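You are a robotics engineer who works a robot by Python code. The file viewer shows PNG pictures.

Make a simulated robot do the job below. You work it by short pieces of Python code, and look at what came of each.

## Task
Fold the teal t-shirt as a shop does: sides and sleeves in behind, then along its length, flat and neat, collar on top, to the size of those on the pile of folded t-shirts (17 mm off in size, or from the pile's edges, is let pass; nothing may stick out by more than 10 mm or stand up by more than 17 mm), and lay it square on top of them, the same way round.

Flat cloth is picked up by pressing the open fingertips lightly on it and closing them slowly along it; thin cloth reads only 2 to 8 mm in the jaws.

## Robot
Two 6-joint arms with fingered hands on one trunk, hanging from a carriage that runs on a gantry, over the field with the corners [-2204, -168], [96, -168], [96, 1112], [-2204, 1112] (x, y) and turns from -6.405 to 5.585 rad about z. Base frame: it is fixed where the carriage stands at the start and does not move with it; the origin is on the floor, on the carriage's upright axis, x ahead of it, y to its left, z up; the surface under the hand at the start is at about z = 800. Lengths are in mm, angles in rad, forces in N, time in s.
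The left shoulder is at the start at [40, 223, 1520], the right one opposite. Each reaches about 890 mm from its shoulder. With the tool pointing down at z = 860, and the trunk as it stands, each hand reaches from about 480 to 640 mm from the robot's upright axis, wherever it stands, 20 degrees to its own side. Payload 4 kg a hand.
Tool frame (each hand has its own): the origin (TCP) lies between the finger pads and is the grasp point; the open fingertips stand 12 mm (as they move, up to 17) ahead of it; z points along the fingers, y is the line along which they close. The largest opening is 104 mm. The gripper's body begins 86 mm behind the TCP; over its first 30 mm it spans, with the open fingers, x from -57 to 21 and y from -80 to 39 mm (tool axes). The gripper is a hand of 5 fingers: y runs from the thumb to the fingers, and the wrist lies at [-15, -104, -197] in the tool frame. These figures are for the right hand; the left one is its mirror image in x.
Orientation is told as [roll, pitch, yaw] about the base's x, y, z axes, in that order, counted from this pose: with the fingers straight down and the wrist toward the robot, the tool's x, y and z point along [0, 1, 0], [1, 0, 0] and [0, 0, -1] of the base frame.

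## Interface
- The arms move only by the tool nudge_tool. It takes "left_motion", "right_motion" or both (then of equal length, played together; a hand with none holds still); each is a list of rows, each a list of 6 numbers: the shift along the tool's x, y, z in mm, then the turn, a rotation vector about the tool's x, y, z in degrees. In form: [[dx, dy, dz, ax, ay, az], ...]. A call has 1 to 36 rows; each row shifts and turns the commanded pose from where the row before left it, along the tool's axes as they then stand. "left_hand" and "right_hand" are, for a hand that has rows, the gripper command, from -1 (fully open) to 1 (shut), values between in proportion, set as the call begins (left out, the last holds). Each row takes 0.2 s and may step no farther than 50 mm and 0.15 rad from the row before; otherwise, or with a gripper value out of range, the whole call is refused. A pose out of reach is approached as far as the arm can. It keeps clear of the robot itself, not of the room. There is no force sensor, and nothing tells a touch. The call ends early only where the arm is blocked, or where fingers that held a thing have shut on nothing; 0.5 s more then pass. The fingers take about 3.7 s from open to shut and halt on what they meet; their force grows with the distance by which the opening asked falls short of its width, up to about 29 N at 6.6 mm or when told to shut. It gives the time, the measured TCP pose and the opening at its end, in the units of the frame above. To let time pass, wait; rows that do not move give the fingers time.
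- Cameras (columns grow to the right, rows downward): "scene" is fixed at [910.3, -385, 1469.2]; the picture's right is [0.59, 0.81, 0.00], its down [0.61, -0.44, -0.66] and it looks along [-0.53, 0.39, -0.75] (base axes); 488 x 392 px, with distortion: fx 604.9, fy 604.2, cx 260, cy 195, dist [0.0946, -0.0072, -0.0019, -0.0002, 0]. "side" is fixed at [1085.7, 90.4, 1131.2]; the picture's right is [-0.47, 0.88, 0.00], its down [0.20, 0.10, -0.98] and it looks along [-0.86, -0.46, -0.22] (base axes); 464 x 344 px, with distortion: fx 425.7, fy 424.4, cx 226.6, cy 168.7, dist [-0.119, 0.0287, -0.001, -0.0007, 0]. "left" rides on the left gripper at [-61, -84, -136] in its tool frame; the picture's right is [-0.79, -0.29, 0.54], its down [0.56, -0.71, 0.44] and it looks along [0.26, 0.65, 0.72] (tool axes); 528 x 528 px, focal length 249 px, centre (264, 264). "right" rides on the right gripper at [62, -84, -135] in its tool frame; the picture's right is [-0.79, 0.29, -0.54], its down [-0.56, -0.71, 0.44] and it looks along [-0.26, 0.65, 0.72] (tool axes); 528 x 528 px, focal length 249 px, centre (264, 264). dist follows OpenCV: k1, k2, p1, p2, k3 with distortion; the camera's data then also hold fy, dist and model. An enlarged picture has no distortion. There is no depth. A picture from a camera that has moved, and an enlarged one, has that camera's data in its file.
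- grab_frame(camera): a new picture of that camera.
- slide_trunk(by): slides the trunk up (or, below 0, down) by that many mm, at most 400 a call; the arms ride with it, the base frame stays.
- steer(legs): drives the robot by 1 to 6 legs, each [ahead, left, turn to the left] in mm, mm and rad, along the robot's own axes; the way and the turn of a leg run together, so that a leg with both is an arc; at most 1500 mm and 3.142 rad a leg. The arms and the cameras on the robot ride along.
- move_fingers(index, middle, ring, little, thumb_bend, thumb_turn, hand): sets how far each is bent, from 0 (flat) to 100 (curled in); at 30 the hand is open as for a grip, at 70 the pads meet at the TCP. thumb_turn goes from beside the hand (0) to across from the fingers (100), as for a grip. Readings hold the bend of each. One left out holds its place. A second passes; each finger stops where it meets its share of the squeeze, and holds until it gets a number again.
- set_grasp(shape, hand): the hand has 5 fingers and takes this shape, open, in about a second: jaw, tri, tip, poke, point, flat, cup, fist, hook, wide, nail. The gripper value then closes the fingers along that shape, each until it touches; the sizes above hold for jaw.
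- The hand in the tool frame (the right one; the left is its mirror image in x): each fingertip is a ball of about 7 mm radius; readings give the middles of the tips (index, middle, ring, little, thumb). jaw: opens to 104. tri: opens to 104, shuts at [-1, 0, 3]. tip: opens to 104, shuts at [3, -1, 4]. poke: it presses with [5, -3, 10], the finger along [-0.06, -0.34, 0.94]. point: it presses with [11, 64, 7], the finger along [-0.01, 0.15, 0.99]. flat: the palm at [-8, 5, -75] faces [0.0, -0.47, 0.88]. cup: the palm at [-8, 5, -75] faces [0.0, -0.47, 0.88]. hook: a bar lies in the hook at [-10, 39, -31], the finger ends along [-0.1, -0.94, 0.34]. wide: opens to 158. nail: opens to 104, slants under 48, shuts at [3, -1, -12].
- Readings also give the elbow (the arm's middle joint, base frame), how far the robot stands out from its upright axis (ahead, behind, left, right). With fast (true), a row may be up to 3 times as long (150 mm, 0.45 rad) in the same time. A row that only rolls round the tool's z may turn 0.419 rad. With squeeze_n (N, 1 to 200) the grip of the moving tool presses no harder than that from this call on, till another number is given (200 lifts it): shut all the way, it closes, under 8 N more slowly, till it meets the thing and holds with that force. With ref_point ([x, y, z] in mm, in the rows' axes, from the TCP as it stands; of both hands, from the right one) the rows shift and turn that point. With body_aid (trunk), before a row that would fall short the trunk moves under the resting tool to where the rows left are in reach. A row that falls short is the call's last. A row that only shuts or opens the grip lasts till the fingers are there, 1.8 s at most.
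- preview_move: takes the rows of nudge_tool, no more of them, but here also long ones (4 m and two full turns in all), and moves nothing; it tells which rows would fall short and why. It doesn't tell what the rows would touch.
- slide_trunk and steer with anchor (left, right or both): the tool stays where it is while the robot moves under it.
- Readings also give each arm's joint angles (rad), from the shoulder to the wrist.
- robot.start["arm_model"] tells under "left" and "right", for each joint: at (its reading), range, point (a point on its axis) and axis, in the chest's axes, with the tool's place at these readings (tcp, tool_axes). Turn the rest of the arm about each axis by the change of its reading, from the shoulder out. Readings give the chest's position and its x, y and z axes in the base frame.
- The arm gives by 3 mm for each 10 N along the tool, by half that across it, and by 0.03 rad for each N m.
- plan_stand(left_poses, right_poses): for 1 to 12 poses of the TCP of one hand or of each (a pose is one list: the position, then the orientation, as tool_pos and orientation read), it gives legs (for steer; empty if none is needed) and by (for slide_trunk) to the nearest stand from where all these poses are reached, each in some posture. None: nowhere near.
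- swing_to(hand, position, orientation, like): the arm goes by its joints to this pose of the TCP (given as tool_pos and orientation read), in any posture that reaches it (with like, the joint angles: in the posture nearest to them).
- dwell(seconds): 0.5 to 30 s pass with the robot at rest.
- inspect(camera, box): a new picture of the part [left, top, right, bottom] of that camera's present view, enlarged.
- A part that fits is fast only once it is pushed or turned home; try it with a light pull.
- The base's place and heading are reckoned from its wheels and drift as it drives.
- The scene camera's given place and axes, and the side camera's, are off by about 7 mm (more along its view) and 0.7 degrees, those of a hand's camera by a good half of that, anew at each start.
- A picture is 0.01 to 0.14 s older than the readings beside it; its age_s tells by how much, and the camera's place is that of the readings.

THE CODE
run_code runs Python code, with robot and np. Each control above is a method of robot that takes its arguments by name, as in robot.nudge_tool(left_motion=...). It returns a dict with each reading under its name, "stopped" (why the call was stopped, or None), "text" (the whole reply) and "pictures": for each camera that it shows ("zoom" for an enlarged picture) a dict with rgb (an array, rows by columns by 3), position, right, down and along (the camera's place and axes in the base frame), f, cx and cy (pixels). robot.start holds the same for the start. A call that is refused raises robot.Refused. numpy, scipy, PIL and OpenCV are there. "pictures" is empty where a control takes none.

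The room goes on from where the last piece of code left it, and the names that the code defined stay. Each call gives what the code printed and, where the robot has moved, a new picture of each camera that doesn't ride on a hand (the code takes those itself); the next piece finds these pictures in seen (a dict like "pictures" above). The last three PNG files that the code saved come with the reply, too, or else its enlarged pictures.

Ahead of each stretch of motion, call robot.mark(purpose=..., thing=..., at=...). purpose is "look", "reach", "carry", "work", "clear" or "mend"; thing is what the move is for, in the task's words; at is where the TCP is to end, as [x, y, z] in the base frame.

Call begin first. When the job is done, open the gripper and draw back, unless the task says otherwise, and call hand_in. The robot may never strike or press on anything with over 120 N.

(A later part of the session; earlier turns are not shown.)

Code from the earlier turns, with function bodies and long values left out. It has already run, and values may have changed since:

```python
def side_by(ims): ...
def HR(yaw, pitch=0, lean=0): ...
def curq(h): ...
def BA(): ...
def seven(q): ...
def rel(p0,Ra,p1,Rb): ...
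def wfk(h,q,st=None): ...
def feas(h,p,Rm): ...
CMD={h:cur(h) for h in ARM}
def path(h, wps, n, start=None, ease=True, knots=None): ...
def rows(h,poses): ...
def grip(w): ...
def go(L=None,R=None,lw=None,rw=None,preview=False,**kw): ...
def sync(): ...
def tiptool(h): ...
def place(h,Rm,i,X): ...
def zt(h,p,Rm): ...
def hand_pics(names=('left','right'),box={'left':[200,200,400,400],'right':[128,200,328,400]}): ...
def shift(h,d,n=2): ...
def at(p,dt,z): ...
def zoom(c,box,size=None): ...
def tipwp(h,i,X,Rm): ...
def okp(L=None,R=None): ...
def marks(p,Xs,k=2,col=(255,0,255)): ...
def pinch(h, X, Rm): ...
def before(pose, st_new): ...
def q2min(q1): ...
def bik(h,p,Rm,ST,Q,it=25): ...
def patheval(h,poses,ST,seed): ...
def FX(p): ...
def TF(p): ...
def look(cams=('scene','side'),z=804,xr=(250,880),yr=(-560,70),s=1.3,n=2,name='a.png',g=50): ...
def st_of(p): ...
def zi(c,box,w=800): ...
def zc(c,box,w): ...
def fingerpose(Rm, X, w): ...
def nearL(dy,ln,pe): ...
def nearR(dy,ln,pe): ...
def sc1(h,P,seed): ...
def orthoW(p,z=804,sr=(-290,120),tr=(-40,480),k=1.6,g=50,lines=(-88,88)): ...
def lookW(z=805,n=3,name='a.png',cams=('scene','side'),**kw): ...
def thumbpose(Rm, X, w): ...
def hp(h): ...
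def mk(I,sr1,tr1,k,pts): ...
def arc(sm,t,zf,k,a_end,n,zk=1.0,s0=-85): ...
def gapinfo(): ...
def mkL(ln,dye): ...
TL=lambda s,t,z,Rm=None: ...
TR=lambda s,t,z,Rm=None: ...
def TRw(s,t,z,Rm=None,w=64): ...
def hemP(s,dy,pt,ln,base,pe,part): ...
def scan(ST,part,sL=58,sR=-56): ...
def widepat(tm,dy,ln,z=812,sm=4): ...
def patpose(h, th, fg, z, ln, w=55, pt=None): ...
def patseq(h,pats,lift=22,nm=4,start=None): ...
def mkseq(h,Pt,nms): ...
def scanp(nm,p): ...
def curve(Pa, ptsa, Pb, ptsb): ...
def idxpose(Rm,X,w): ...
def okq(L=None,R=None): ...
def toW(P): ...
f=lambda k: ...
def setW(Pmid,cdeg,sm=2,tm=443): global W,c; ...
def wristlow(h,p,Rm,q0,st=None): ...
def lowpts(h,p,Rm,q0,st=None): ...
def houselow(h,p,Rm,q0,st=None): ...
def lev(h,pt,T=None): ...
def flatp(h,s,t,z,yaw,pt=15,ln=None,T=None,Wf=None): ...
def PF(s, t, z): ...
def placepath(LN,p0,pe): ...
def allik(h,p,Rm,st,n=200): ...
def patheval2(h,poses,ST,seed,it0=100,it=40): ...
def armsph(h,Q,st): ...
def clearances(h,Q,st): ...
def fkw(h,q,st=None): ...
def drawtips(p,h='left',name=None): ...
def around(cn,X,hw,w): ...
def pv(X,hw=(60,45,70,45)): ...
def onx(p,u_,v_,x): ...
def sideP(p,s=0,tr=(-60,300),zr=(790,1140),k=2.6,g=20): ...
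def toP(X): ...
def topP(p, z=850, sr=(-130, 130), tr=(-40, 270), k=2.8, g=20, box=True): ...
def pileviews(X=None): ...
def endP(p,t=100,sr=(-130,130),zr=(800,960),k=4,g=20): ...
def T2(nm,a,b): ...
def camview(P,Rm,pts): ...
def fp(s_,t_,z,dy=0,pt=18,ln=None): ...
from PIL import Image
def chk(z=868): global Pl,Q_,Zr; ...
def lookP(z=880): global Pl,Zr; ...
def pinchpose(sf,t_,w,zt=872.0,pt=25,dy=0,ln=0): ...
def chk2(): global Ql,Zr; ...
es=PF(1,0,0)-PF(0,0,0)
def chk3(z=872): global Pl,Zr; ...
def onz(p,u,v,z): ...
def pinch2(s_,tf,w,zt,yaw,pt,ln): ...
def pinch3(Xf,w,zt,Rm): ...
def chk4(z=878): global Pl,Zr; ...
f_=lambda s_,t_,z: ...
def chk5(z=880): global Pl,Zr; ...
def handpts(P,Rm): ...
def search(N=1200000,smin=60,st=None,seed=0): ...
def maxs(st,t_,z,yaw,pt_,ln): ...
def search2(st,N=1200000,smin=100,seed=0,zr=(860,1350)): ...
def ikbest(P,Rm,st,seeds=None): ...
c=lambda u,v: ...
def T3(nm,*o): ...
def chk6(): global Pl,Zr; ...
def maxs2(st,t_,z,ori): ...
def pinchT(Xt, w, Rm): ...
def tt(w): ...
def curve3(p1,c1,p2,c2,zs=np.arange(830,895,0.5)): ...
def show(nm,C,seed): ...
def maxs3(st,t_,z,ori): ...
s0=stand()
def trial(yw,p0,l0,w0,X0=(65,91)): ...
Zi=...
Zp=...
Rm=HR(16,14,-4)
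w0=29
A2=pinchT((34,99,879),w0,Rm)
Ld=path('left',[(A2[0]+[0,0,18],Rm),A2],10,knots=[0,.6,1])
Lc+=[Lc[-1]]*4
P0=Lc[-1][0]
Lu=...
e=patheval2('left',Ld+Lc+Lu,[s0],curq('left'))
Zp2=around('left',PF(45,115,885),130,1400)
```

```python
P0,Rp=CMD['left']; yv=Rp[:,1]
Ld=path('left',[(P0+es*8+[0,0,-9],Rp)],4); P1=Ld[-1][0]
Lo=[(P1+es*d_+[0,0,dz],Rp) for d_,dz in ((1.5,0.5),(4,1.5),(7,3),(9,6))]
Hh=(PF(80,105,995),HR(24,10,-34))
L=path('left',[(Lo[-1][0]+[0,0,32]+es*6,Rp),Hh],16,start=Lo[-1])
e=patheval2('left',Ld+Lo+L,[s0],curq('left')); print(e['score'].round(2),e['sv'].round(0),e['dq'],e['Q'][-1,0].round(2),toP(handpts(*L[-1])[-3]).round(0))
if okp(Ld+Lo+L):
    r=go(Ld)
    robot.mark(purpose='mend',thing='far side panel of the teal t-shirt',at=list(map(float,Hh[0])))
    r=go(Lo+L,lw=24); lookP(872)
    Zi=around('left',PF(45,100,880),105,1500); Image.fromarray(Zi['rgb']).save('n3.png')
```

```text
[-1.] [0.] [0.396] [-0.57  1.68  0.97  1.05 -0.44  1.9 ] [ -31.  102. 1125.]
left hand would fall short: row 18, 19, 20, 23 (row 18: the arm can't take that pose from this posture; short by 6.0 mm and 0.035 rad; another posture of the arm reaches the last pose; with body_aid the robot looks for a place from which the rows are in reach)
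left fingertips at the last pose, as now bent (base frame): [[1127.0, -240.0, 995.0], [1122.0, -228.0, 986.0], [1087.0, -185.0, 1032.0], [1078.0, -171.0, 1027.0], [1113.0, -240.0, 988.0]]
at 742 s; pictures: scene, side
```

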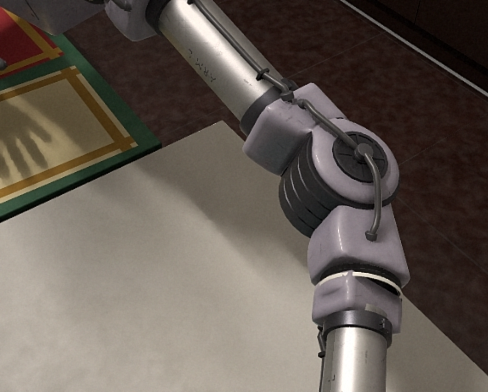

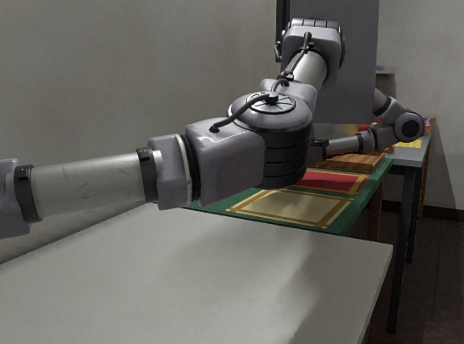

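```python
Hh=(PF(82,118,988),HR(26,13,-27))
L=path('left',[(Lo[-1][0]+[0,0,32]+es*8,Rp),Hh],16,start=Lo[-1])
e=patheval2('left',Ld+Lo+L,[s0],curq('left')); print(e['score'].round(2),e['sv'].round(0),e['dq'],e['Q'][-1,0].round(2),toP(handpts(*L[-1])[-3]).round(0))
if okp(Ld+Lo+L):
    r=go(Ld)
    robot.mark(purpose='mend',thing='far side panel of the teal t-shirt',at=list(map(float,Hh[0])))
    r=go(Lo+L,lw=24); lookP(872)
    Zi=around('left',PF(45,100,880),105,1500); Image.fromarray(Zi['rgb']).save('n3.png')
```

```text
[0.64] [19.] [0.041] [ 0.41  1.25  0.8   0.43 -0.86  1.35] [ -32.  138. 1114.]
t 742.9 stopped None base [96.5, -160.9, -1.291] chest [96.4, -164.1, 1170.6] hd -73.81
  left [1071.7, -238.0, 889.1] [ -6.  -14.9  22. ] w 0.0 q [ 0.2   1.15  0.94  0.26 -1.08  1.38]
  right [90.8, -278.7, 861.0] [ 10.8 -35.9 -10.7] w 96.0 q [-1.06  0.24  2.46 -1.68  1.04  1.68]
   left meas-cmd [ 0.5  0.2 -1.4] [-0.1  0.1 -0. ] tips [[1077.9, -242.4, 887.0], [1070.4, -227.9, 885.3], [1040.7, -214.4, 948.1], [1064.1, -240.7, 883.3]]
t 747.5 stopped None base [96.5, -160.9, -1.291] chest [96.3, -163.9, 1170.6] hd -73.81
  left [1125.7, -246.7, 987.3] [-26.9 -13.1  26.3] w 26.2 q [ 0.42  1.24  0.79  0.42 -0.86  1.35]
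  right [90.6, -278.5, 861.1] [ 10.8 -35.9 -10.7] w 96.0 q [-1.06  0.24  2.46 -1.68  1.04  1.68]
   left meas-cmd [ 0.4  1.1 -0.7] [ 0.2 -0.1  0.3] tips [[1145.9, -245.8, 991.0], [1141.4, -231.6, 983.6], [1091.1, -210.5, 1022.3], [1109.3, -256.7, 979.8]]
[ -33.966  134.944 1116.424]
at 747 s; pictures: scene, side, n1.png, n2.png, n3.png
```

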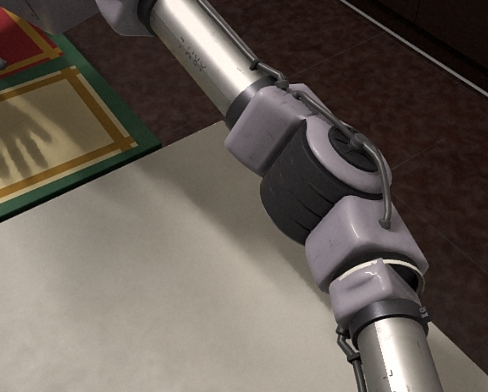

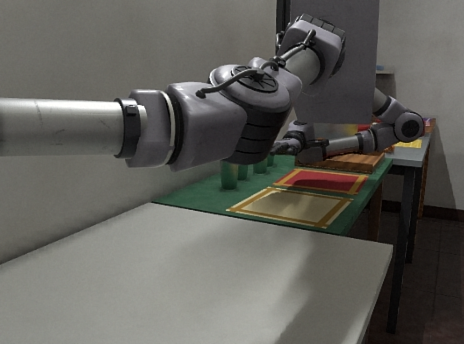

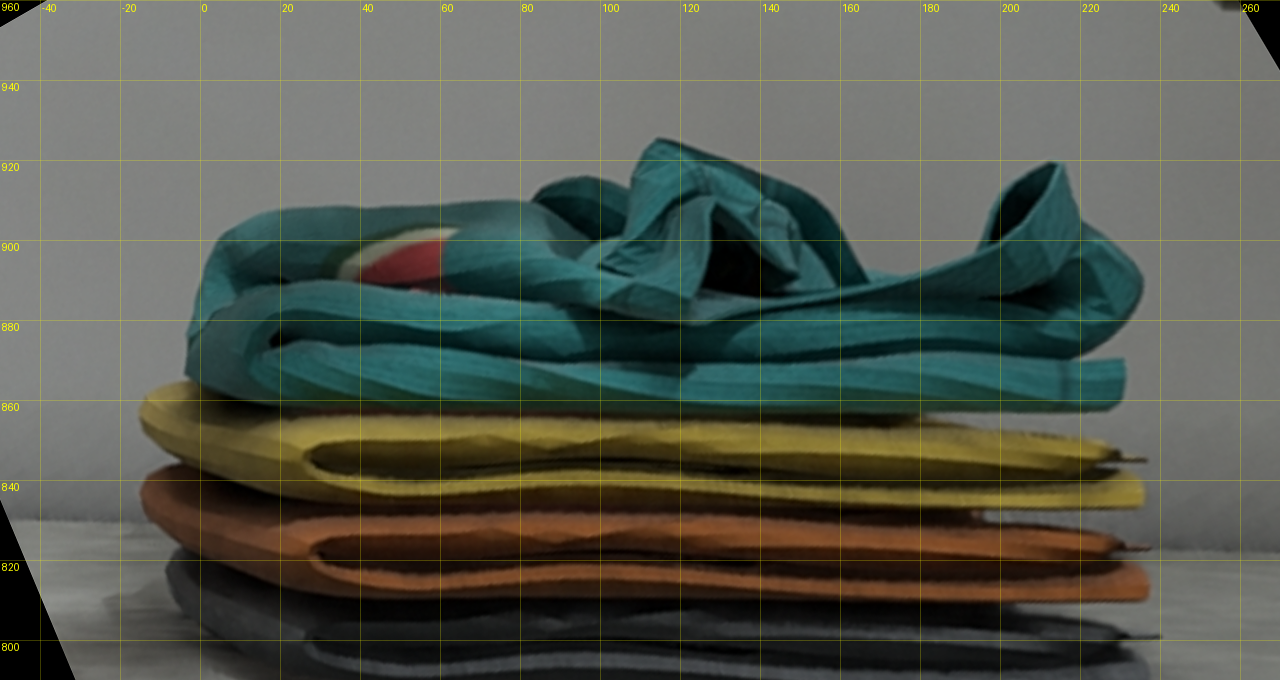

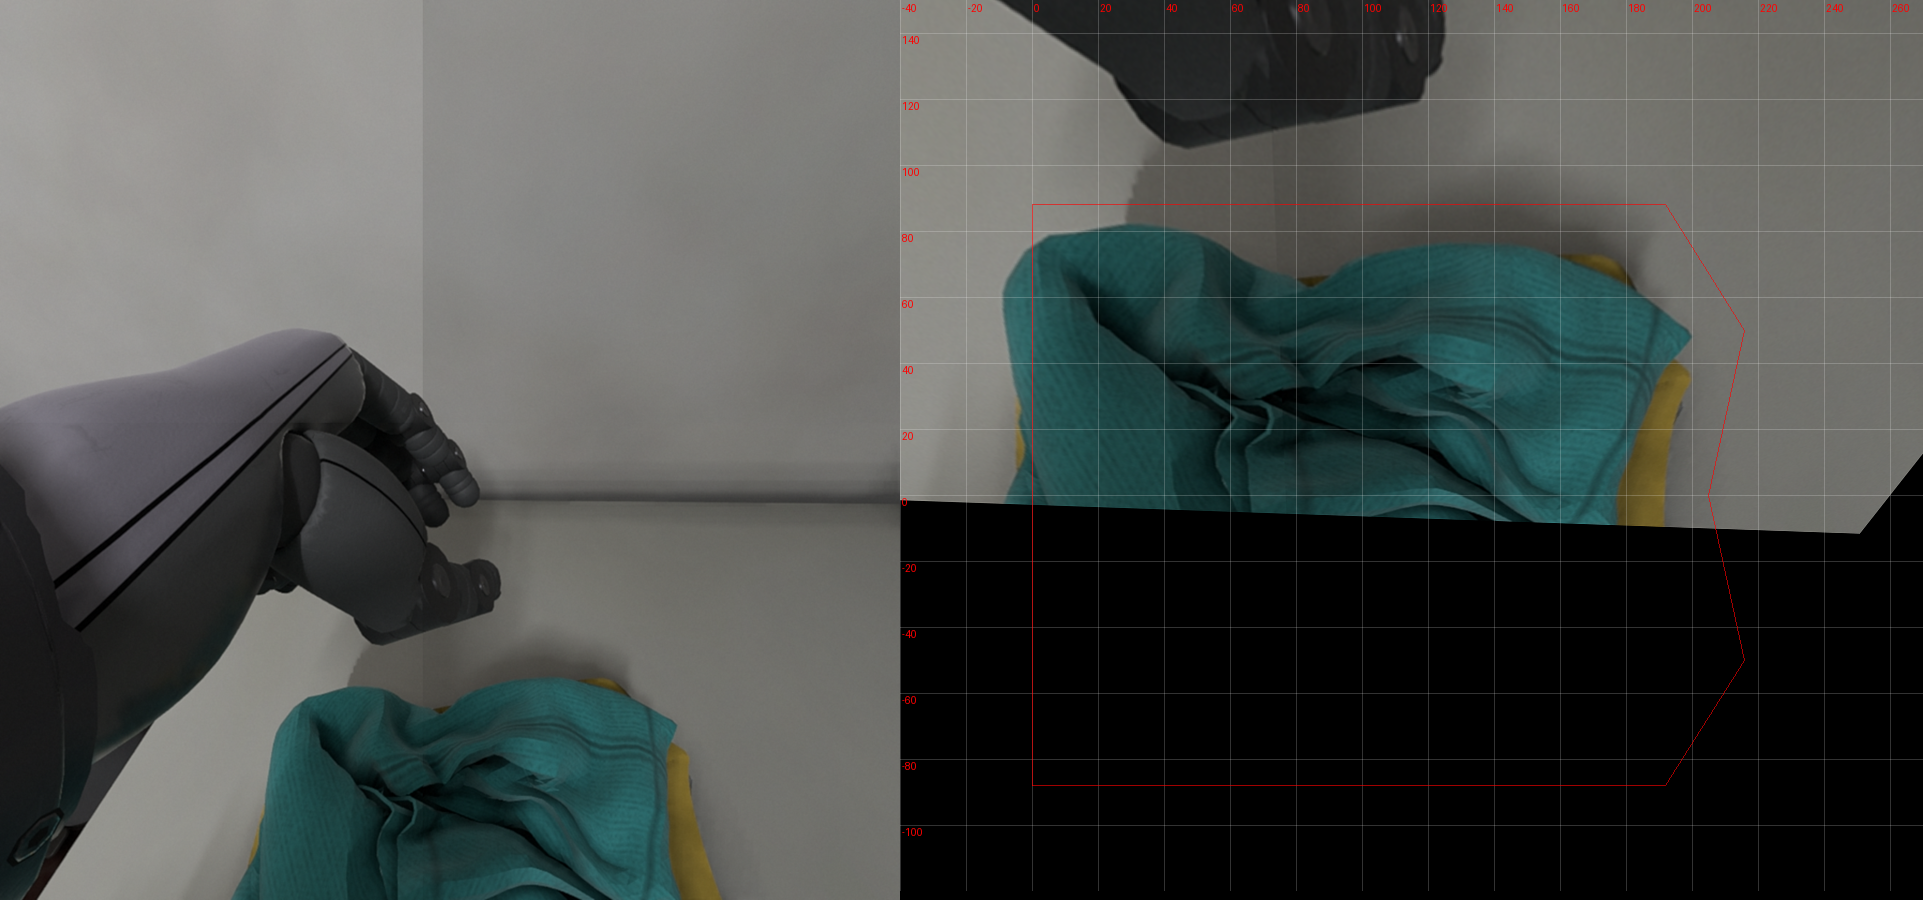

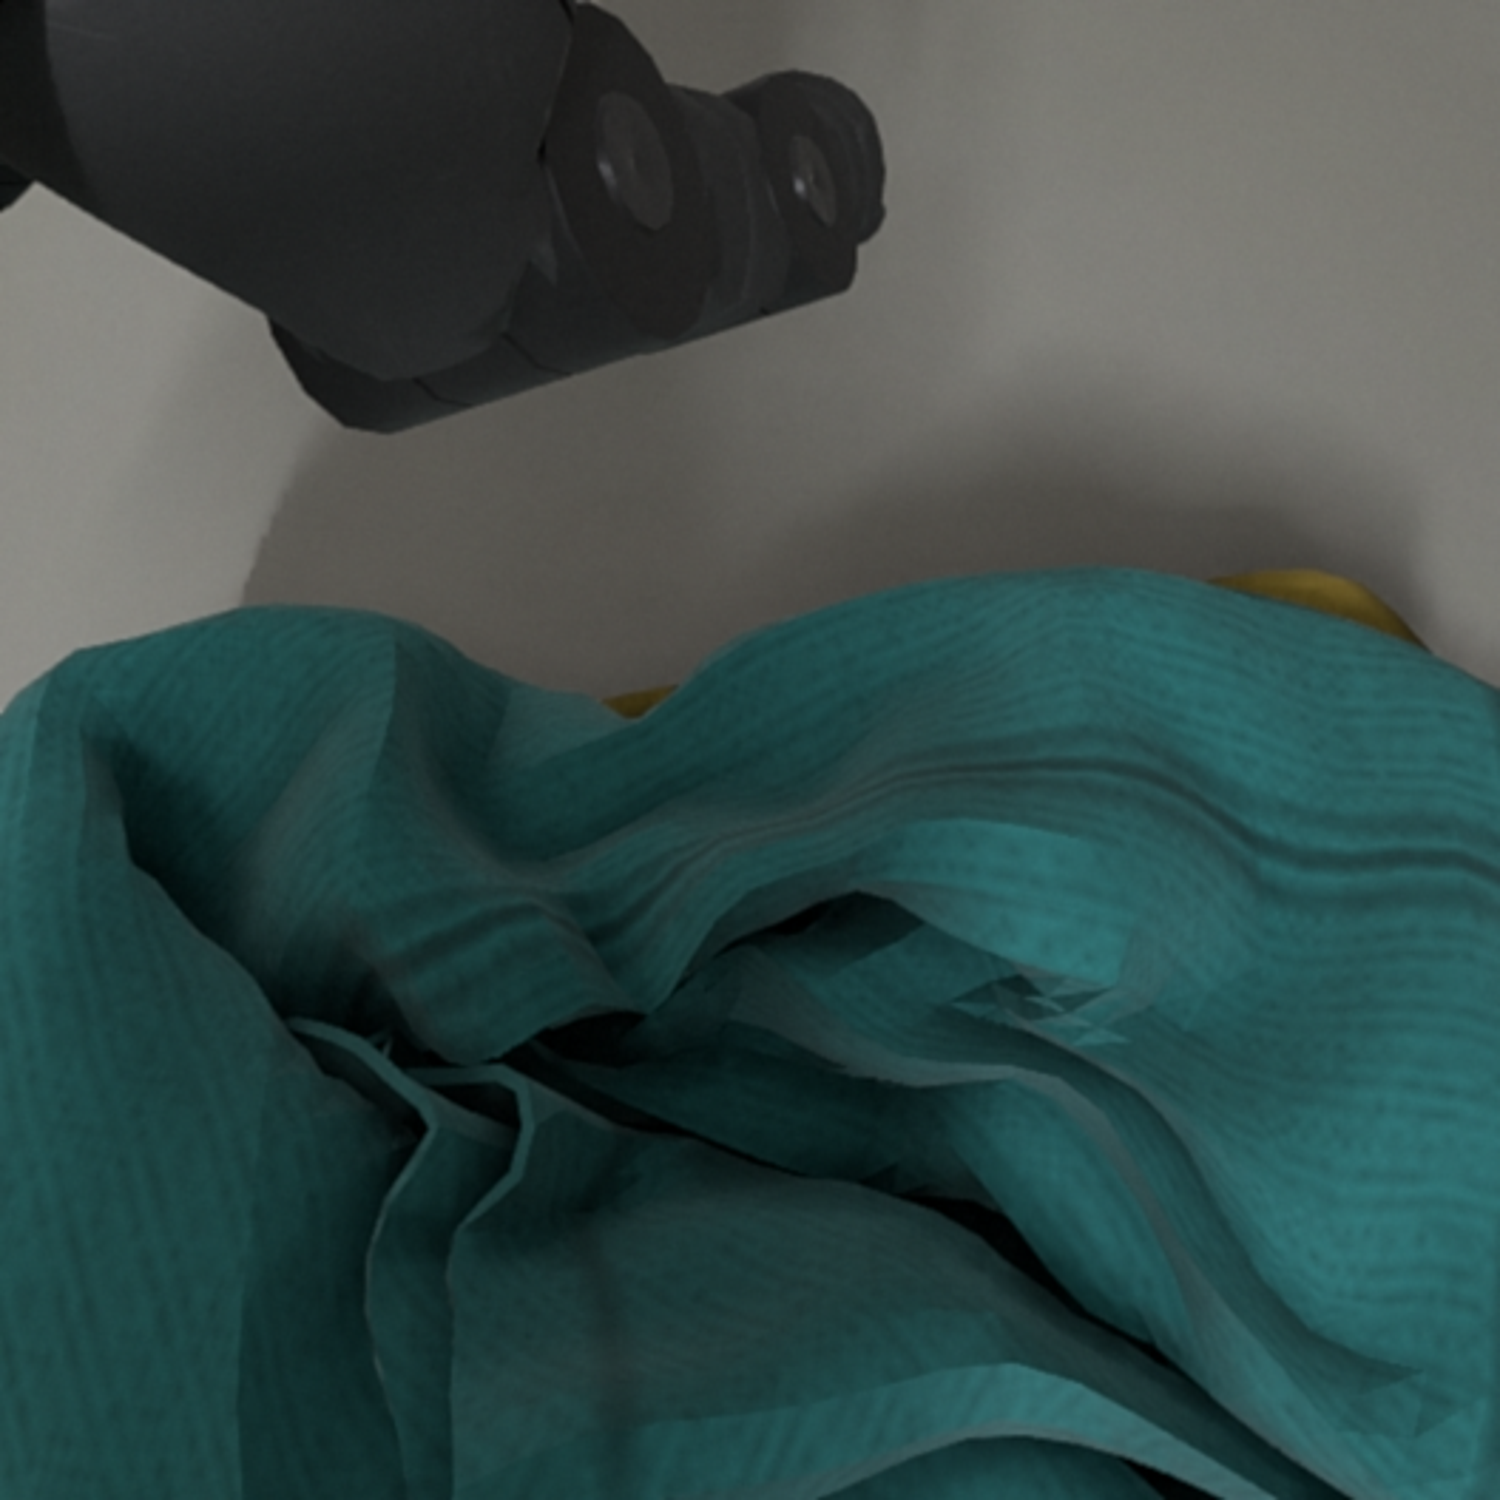

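```python
Hh=(PF(8,100,952),HR(14,18,14))
L=path('left',[(PF(55,112,972),HR(22,18,-6)),Hh],15)
e=patheval2('left',L,[s0],curq('left')); print(e['score'].round(2),e['sv'].round(0),e['dq'],e['Q'][-1,0].round(2),toP(handpts(*L[-1])[-3]).round(0))
if okp(L):
    robot.mark(purpose='mend',thing='near sleeve of the teal t-shirt, its turned-back end',at=list(map(float,PF(0,100,908))))
    r=go(L,lw=28); lookP(900)
    Zp=around('left',PF(0,100,900),105,1500); Image.fromarray(Zp['rgb']).save('n3.png')
```

```text
[0.7] [21.] [0.062] [ 0.47  1.07  0.95 -0.03 -1.36  1.  ] [-105.  195. 1038.]
t 750.9 stopped None base [96.5, -161.0, -1.291] chest [96.3, -164.3, 1170.6] hd -73.81
  left [1049.3, -245.4, 950.8] [ 13.9 -18.1  14.3] w 29.1 q [ 0.47  1.07  0.95 -0.03 -1.36  1.  ]
  right [90.6, -279.1, 861.1] [ 10.8 -35.9 -10.7] w 96.0 q [-1.06  0.24  2.46 -1.68  1.04  1.68]
   left meas-cmd [ 0.2  0.6 -1.2] [-0.  -0.1  0.3] tips [[1072.0, -246.3, 951.8], [1066.2, -230.4, 955.5], [1022.4, -240.2, 1005.4], [1029.3, -250.0, 940.3]]
[-107.551  194.789 1040.937]
at 751 s; pictures: scene, side, n1.png, n2.png, n3.png
```

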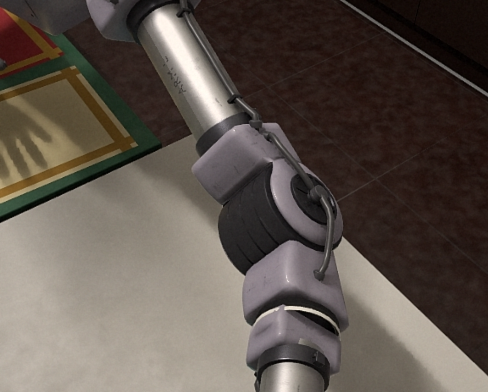

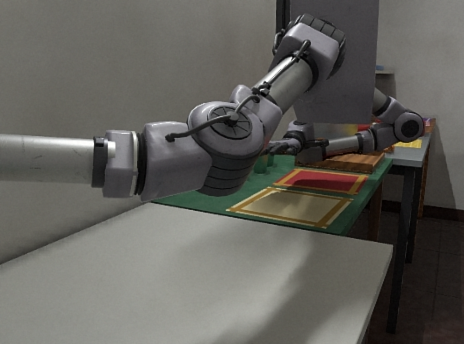

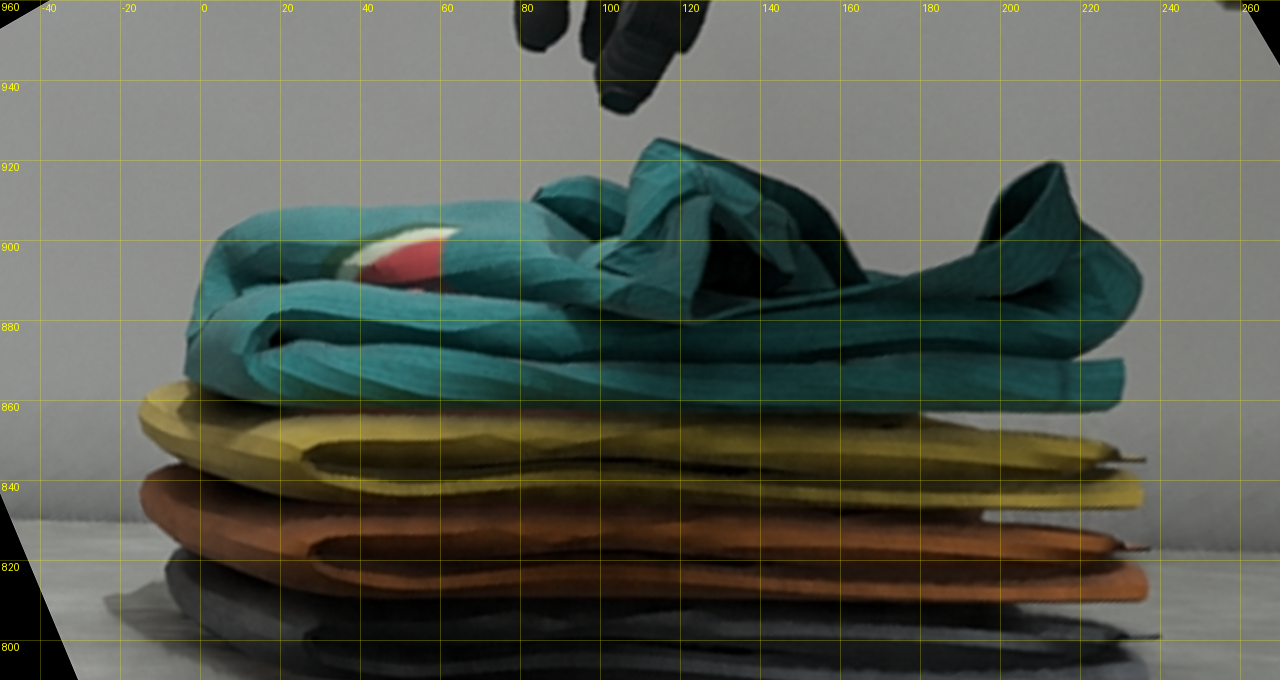

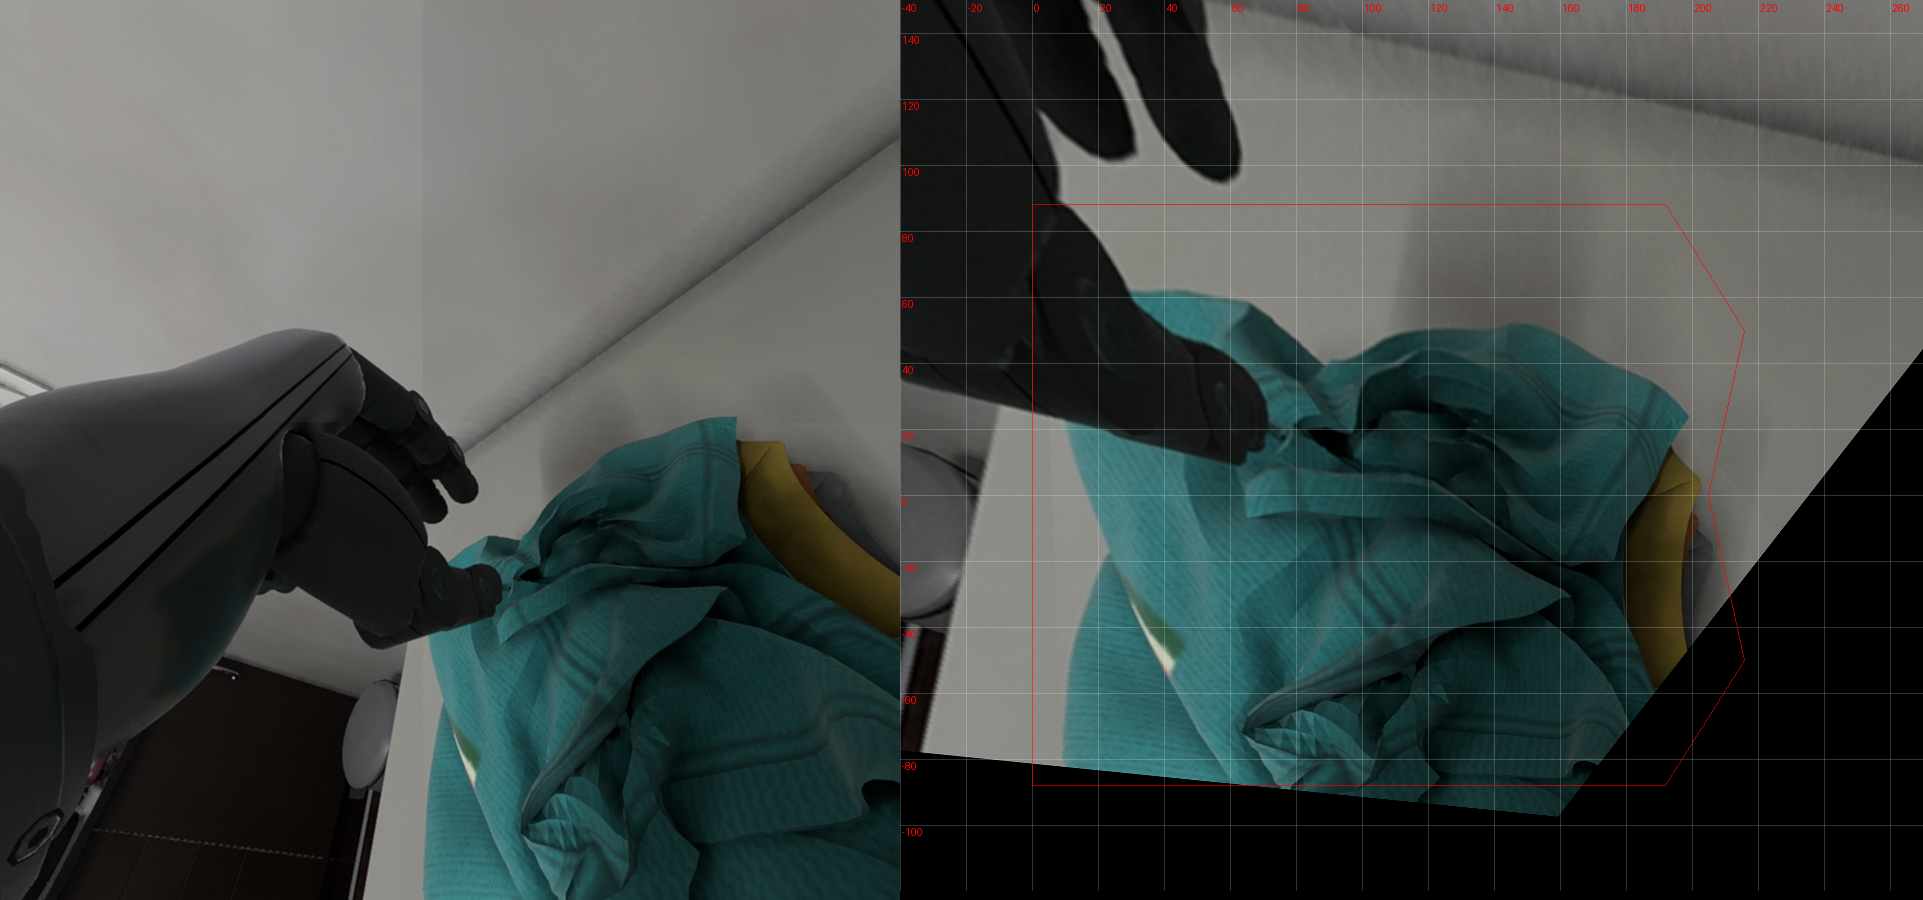

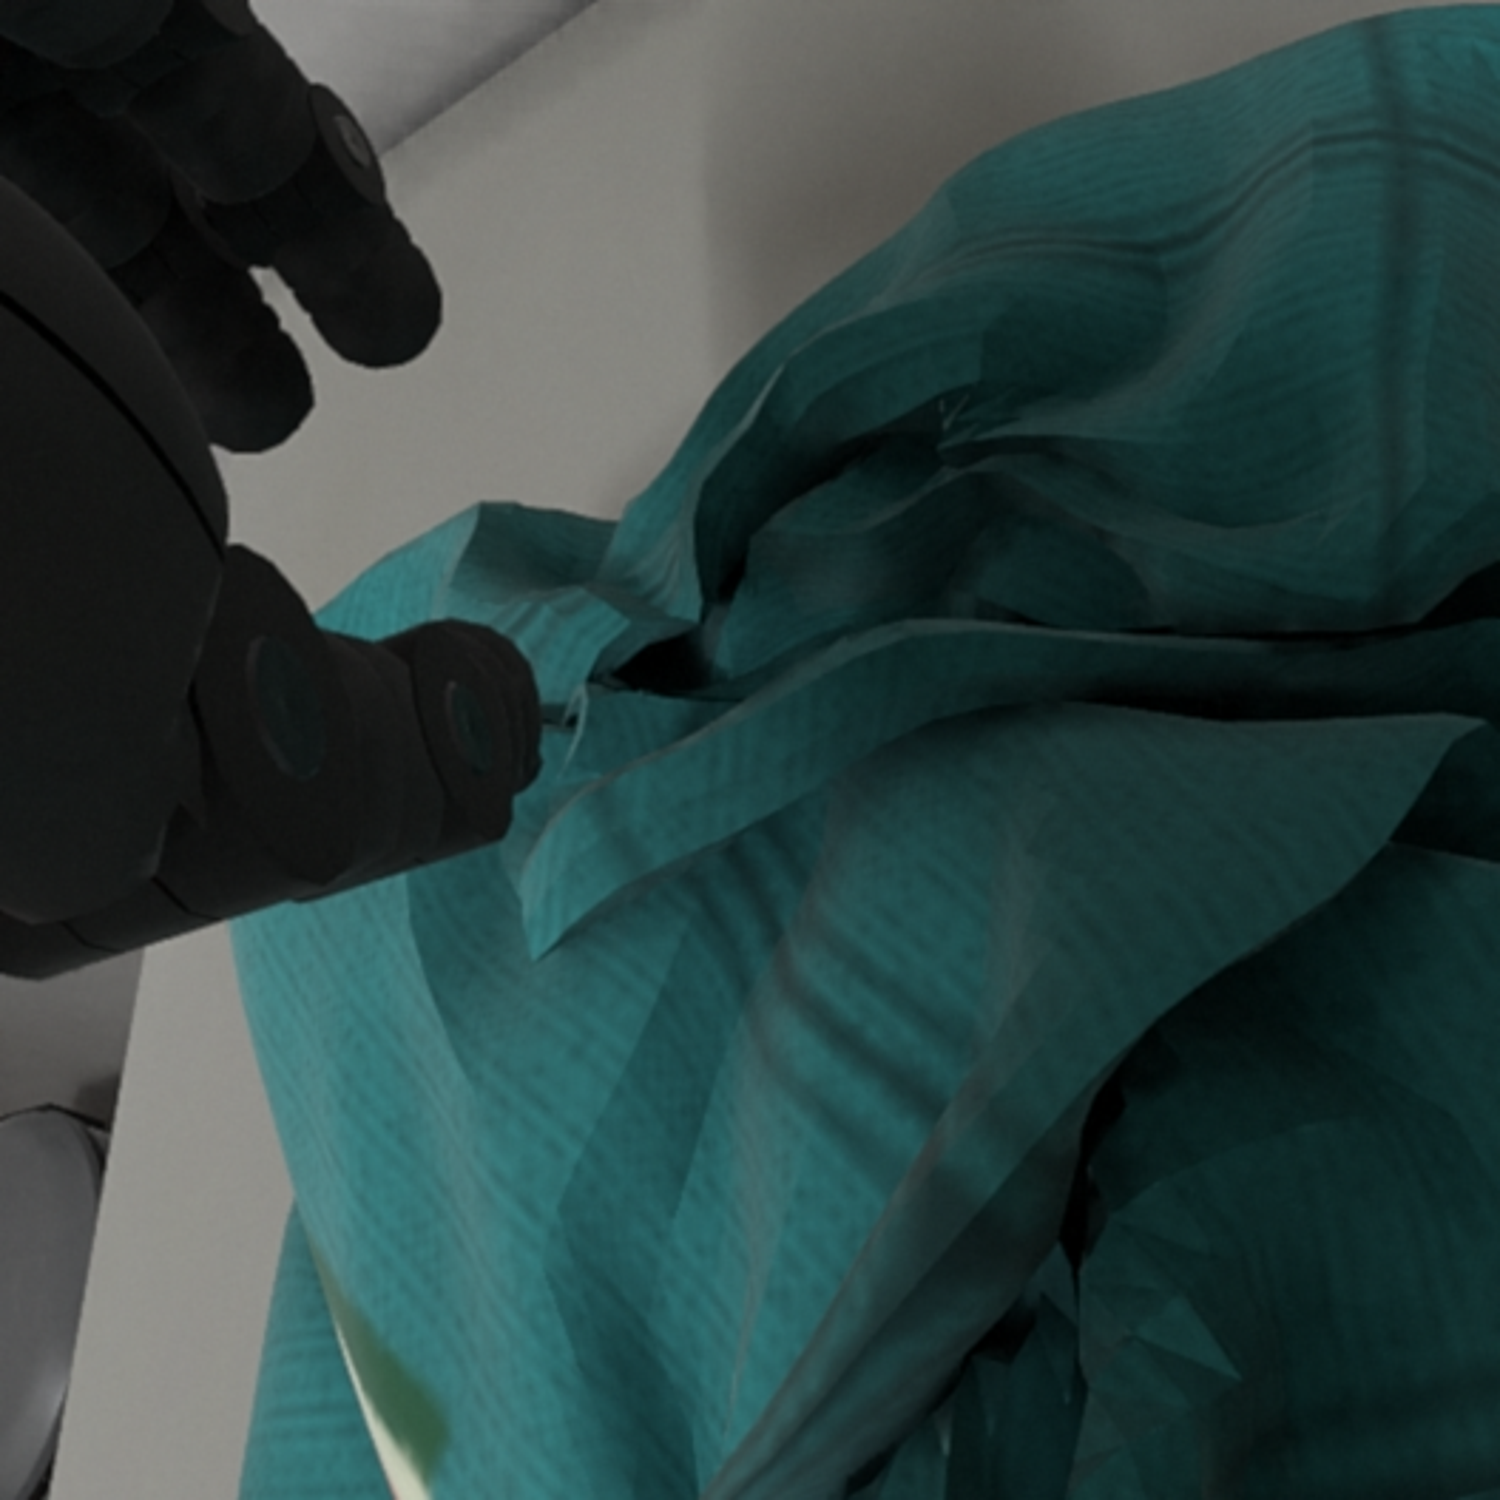

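```python
print('top'); curve3(Zi,[(620,1420),(780,1400),(900,1378),(1010,1363),(1100,1395),(1200,1455)],Zp,[(522,880),(560,815),(600,780),(700,730),(780,680),(860,640),(940,620),(1050,625),(1150,640),(1300,645)],zs=np.arange(880,930,0.5))
print('edge'); curve3(Zi,[(860,1480),(930,1452),(1010,1437),(1100,1452)],Zp,[(535,960),(620,890),(720,838),(820,785),(900,735),(980,710),(1060,700),(1200,690)],zs=np.arange(880,930,0.5))
Zs2=around('right',PF(-10,90,910),10,1000)
print([onz(Zp,535,960,z).tolist() for z in (903,908,913)])
Zq2=around('left',PF(-65,90,905),75,1400); Image.fromarray(Zq2['rgb']).save('n1.png'); Image.fromarray(around('right',PF(-60,105,905),14,1200)['rgb']).save('n2.png')
```

```text
top
    [ -6.6  92.9 918. ] 0.6
    [ -5.5 105.6 915. ] 1.1
    [ -4.4 115.3 913. ] 1.3
    [ -3.4 124.2 909.5] 0.9
    [ -5.1 131.1 906.5] 1.2
    [ -8.4 138.5 902.5] 0.7
edge
    [ -8.9 110.3 903.5] 1.3
    [ -7.2 116.2 901. ] 0.3
    [ -6.1 122.8 897. ] 1.2
    [ -6.7 130.2 892. ] 0.9
[[-9.0, 68.1, 903.0], [-12.6, 72.7, 908.0], [-16.2, 77.3, 913.0]]
at 751 s; pictures: n1.png, n2.png
```

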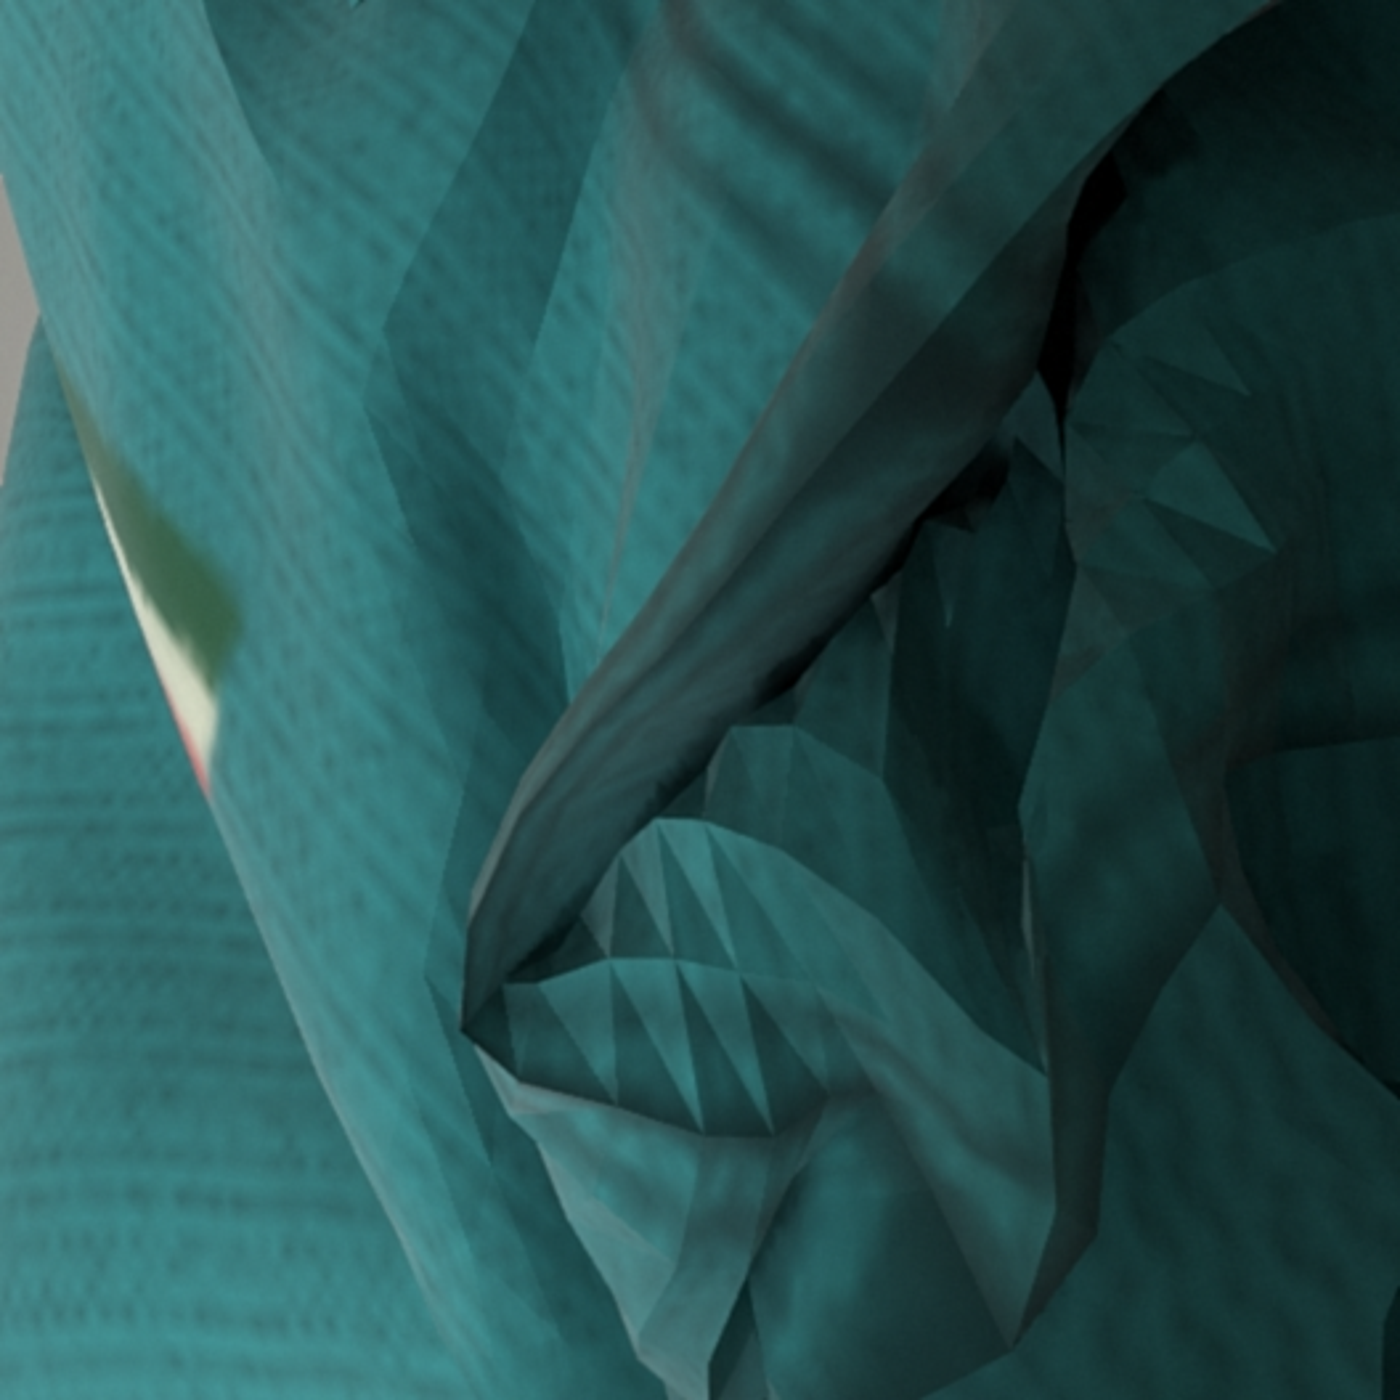

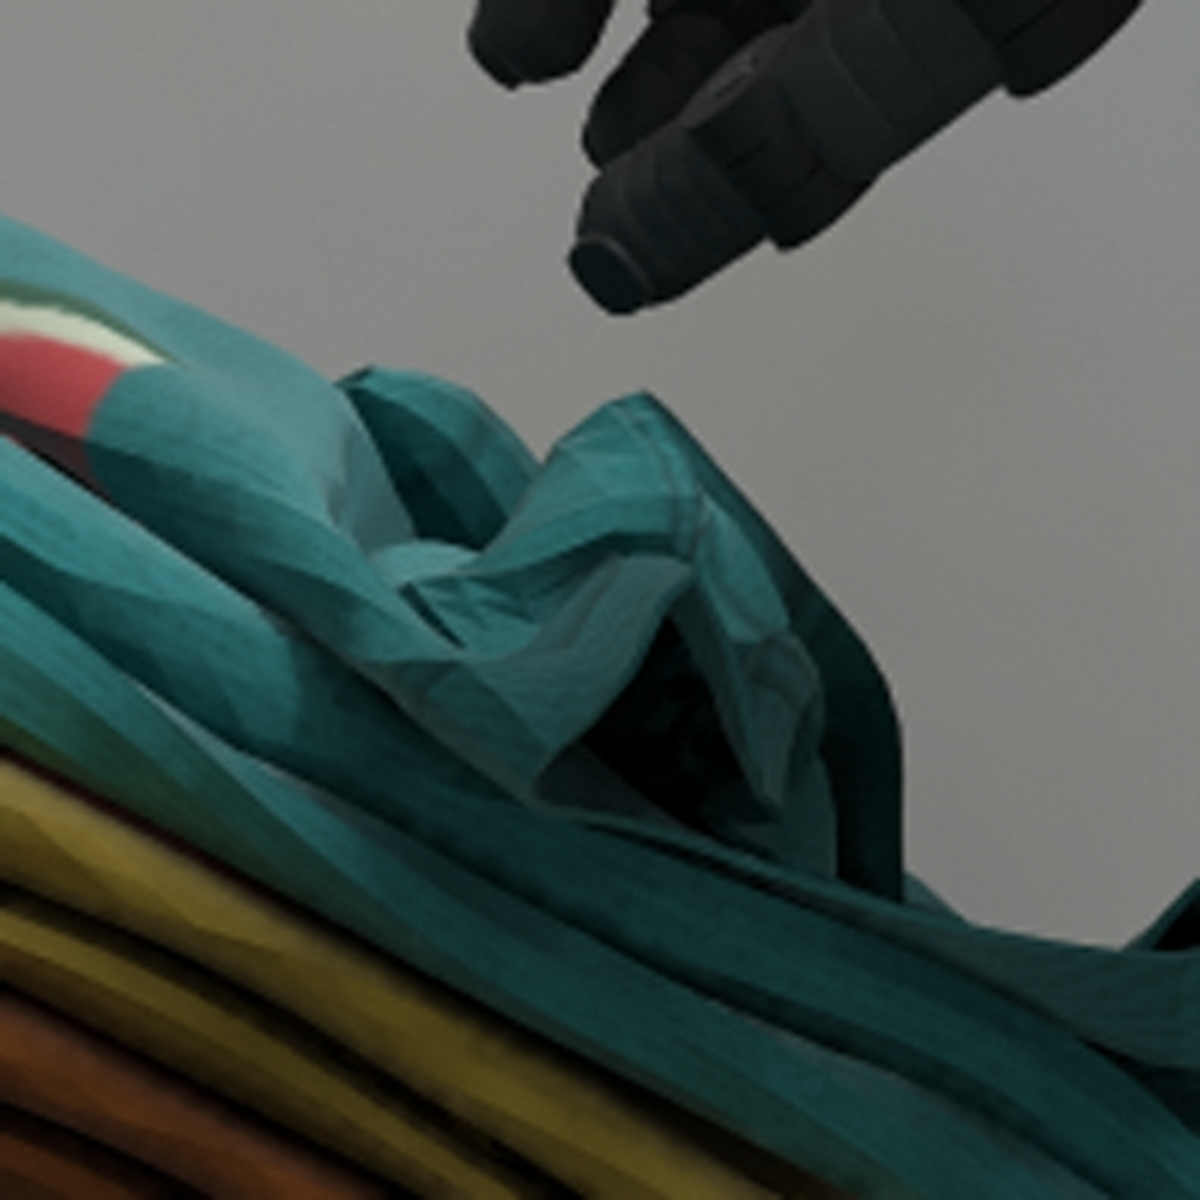

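```python
Rm=HR(12,14,12); w0=26
A2=pinchT((-24,94,910),w0,Rm)
Ld=path('left',[(A2[0]+[0,0,16],Rm),A2],8,knots=[0,.55,1])
Lc=[pinchT(X,w,Rm) for X,w in (((-22.5,94,909.5),22),((-20,94,909),16.5),((-17.5,94,908.6),11),((-15,94,908.4),5.5),((-14,94,908.4),2))]; Lc+=[Lc[-1]]*3
print(toP(A2[0]+tt(w0)@Rm.T)[[0,1,3]].round(1).tolist(),toP(Lc[-1][0]+tt(2)@Rm.T)[[0,1,3]].round(1).tolist())
Lu=path('left',[(PF(6,98,926),HR(8,15,10)),(PF(32,108,922),HR(2,17,8)),(PF(56,118,908),HR(-4,20,4))],15,start=Lc[-1])
e=patheval2('left',Ld+Lc+Lu,[s0],curq('left')); print(e['score'].round(2),e['sv'].round(0),e['dq'],e['Q'][-1,0].round(2))
if okp(Ld+Lc+Lu):
    r=go(Ld,lw=w0); Q1=around('left',PF(-5,94,910),70,900)
    r=go(Lc,lw=0); gapinfo(); Q2=around('left',PF(-5,94,910),70,900)
    side_by([Image.fromarray(Q1['rgb']),Image.fromarray(Q2['rgb'])]).save('n1.png')
```

```text
[[16.7, 100.8, 917.5], [16.2, 83.7, 921.7], [-24.0, 94.0, 910.0]] [[3.3, 99.5, 910.3], [2.9, 83.6, 914.3], [-14.0, 94.0, 908.4]]
[0.84] [25.] [0.066] [ 0.25  1.17  0.85  0.32 -0.78  0.92]
t 752.9 stopped None base [96.5, -160.9, -1.291] chest [96.4, -164.0, 1170.6] hd -73.81
  left [1036.4, -242.7, 917.4] [ 12. -14.  12.] w 27.8 q [ 0.26  1.14  1.07  0.2  -1.34  1.09]
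  right [90.7, -278.7, 861.1] [ 10.8 -35.9 -10.7] w 96.0 q [-1.06  0.24  2.46 -1.68  1.04  1.68]
   left meas-cmd [ 0.3  0.5 -0.8] [ 0.  0. -0.] tips [[1058.2, -243.8, 917.4], [1053.1, -229.4, 920.5], [1013.3, -233.6, 973.2], [1016.8, -246.9, 909.6]]
t 754.9 stopped None base [96.5, -160.9, -1.291] chest [96.4, -164.0, 1170.6] hd -73.81
  left [1035.0, -242.7, 913.0] [ 12. -14.  12.] w 0.0 q [ 0.24  1.14  1.08  0.2  -1.34  1.11]
  right [90.7, -278.7, 861.1] [ 10.8 -35.9 -10.7] w 96.0 q [-1.06  0.24  2.46 -1.68  1.04  1.68]
   left meas-cmd [ 0.5  0.7 -0.7] [ 0.  0. -0.] tips [[1040.4, -247.5, 908.2], [1034.6, -232.4, 911.1], [1010.7, -234.1, 969.7], [1025.3, -243.4, 907.3]]
left thumb-index 15.6 thumb-middle 14.9 0.0
right thumb-index 50.6 thumb-middle 74.8 96.0
at 755 s; pictures: scene, side, n1.png
```

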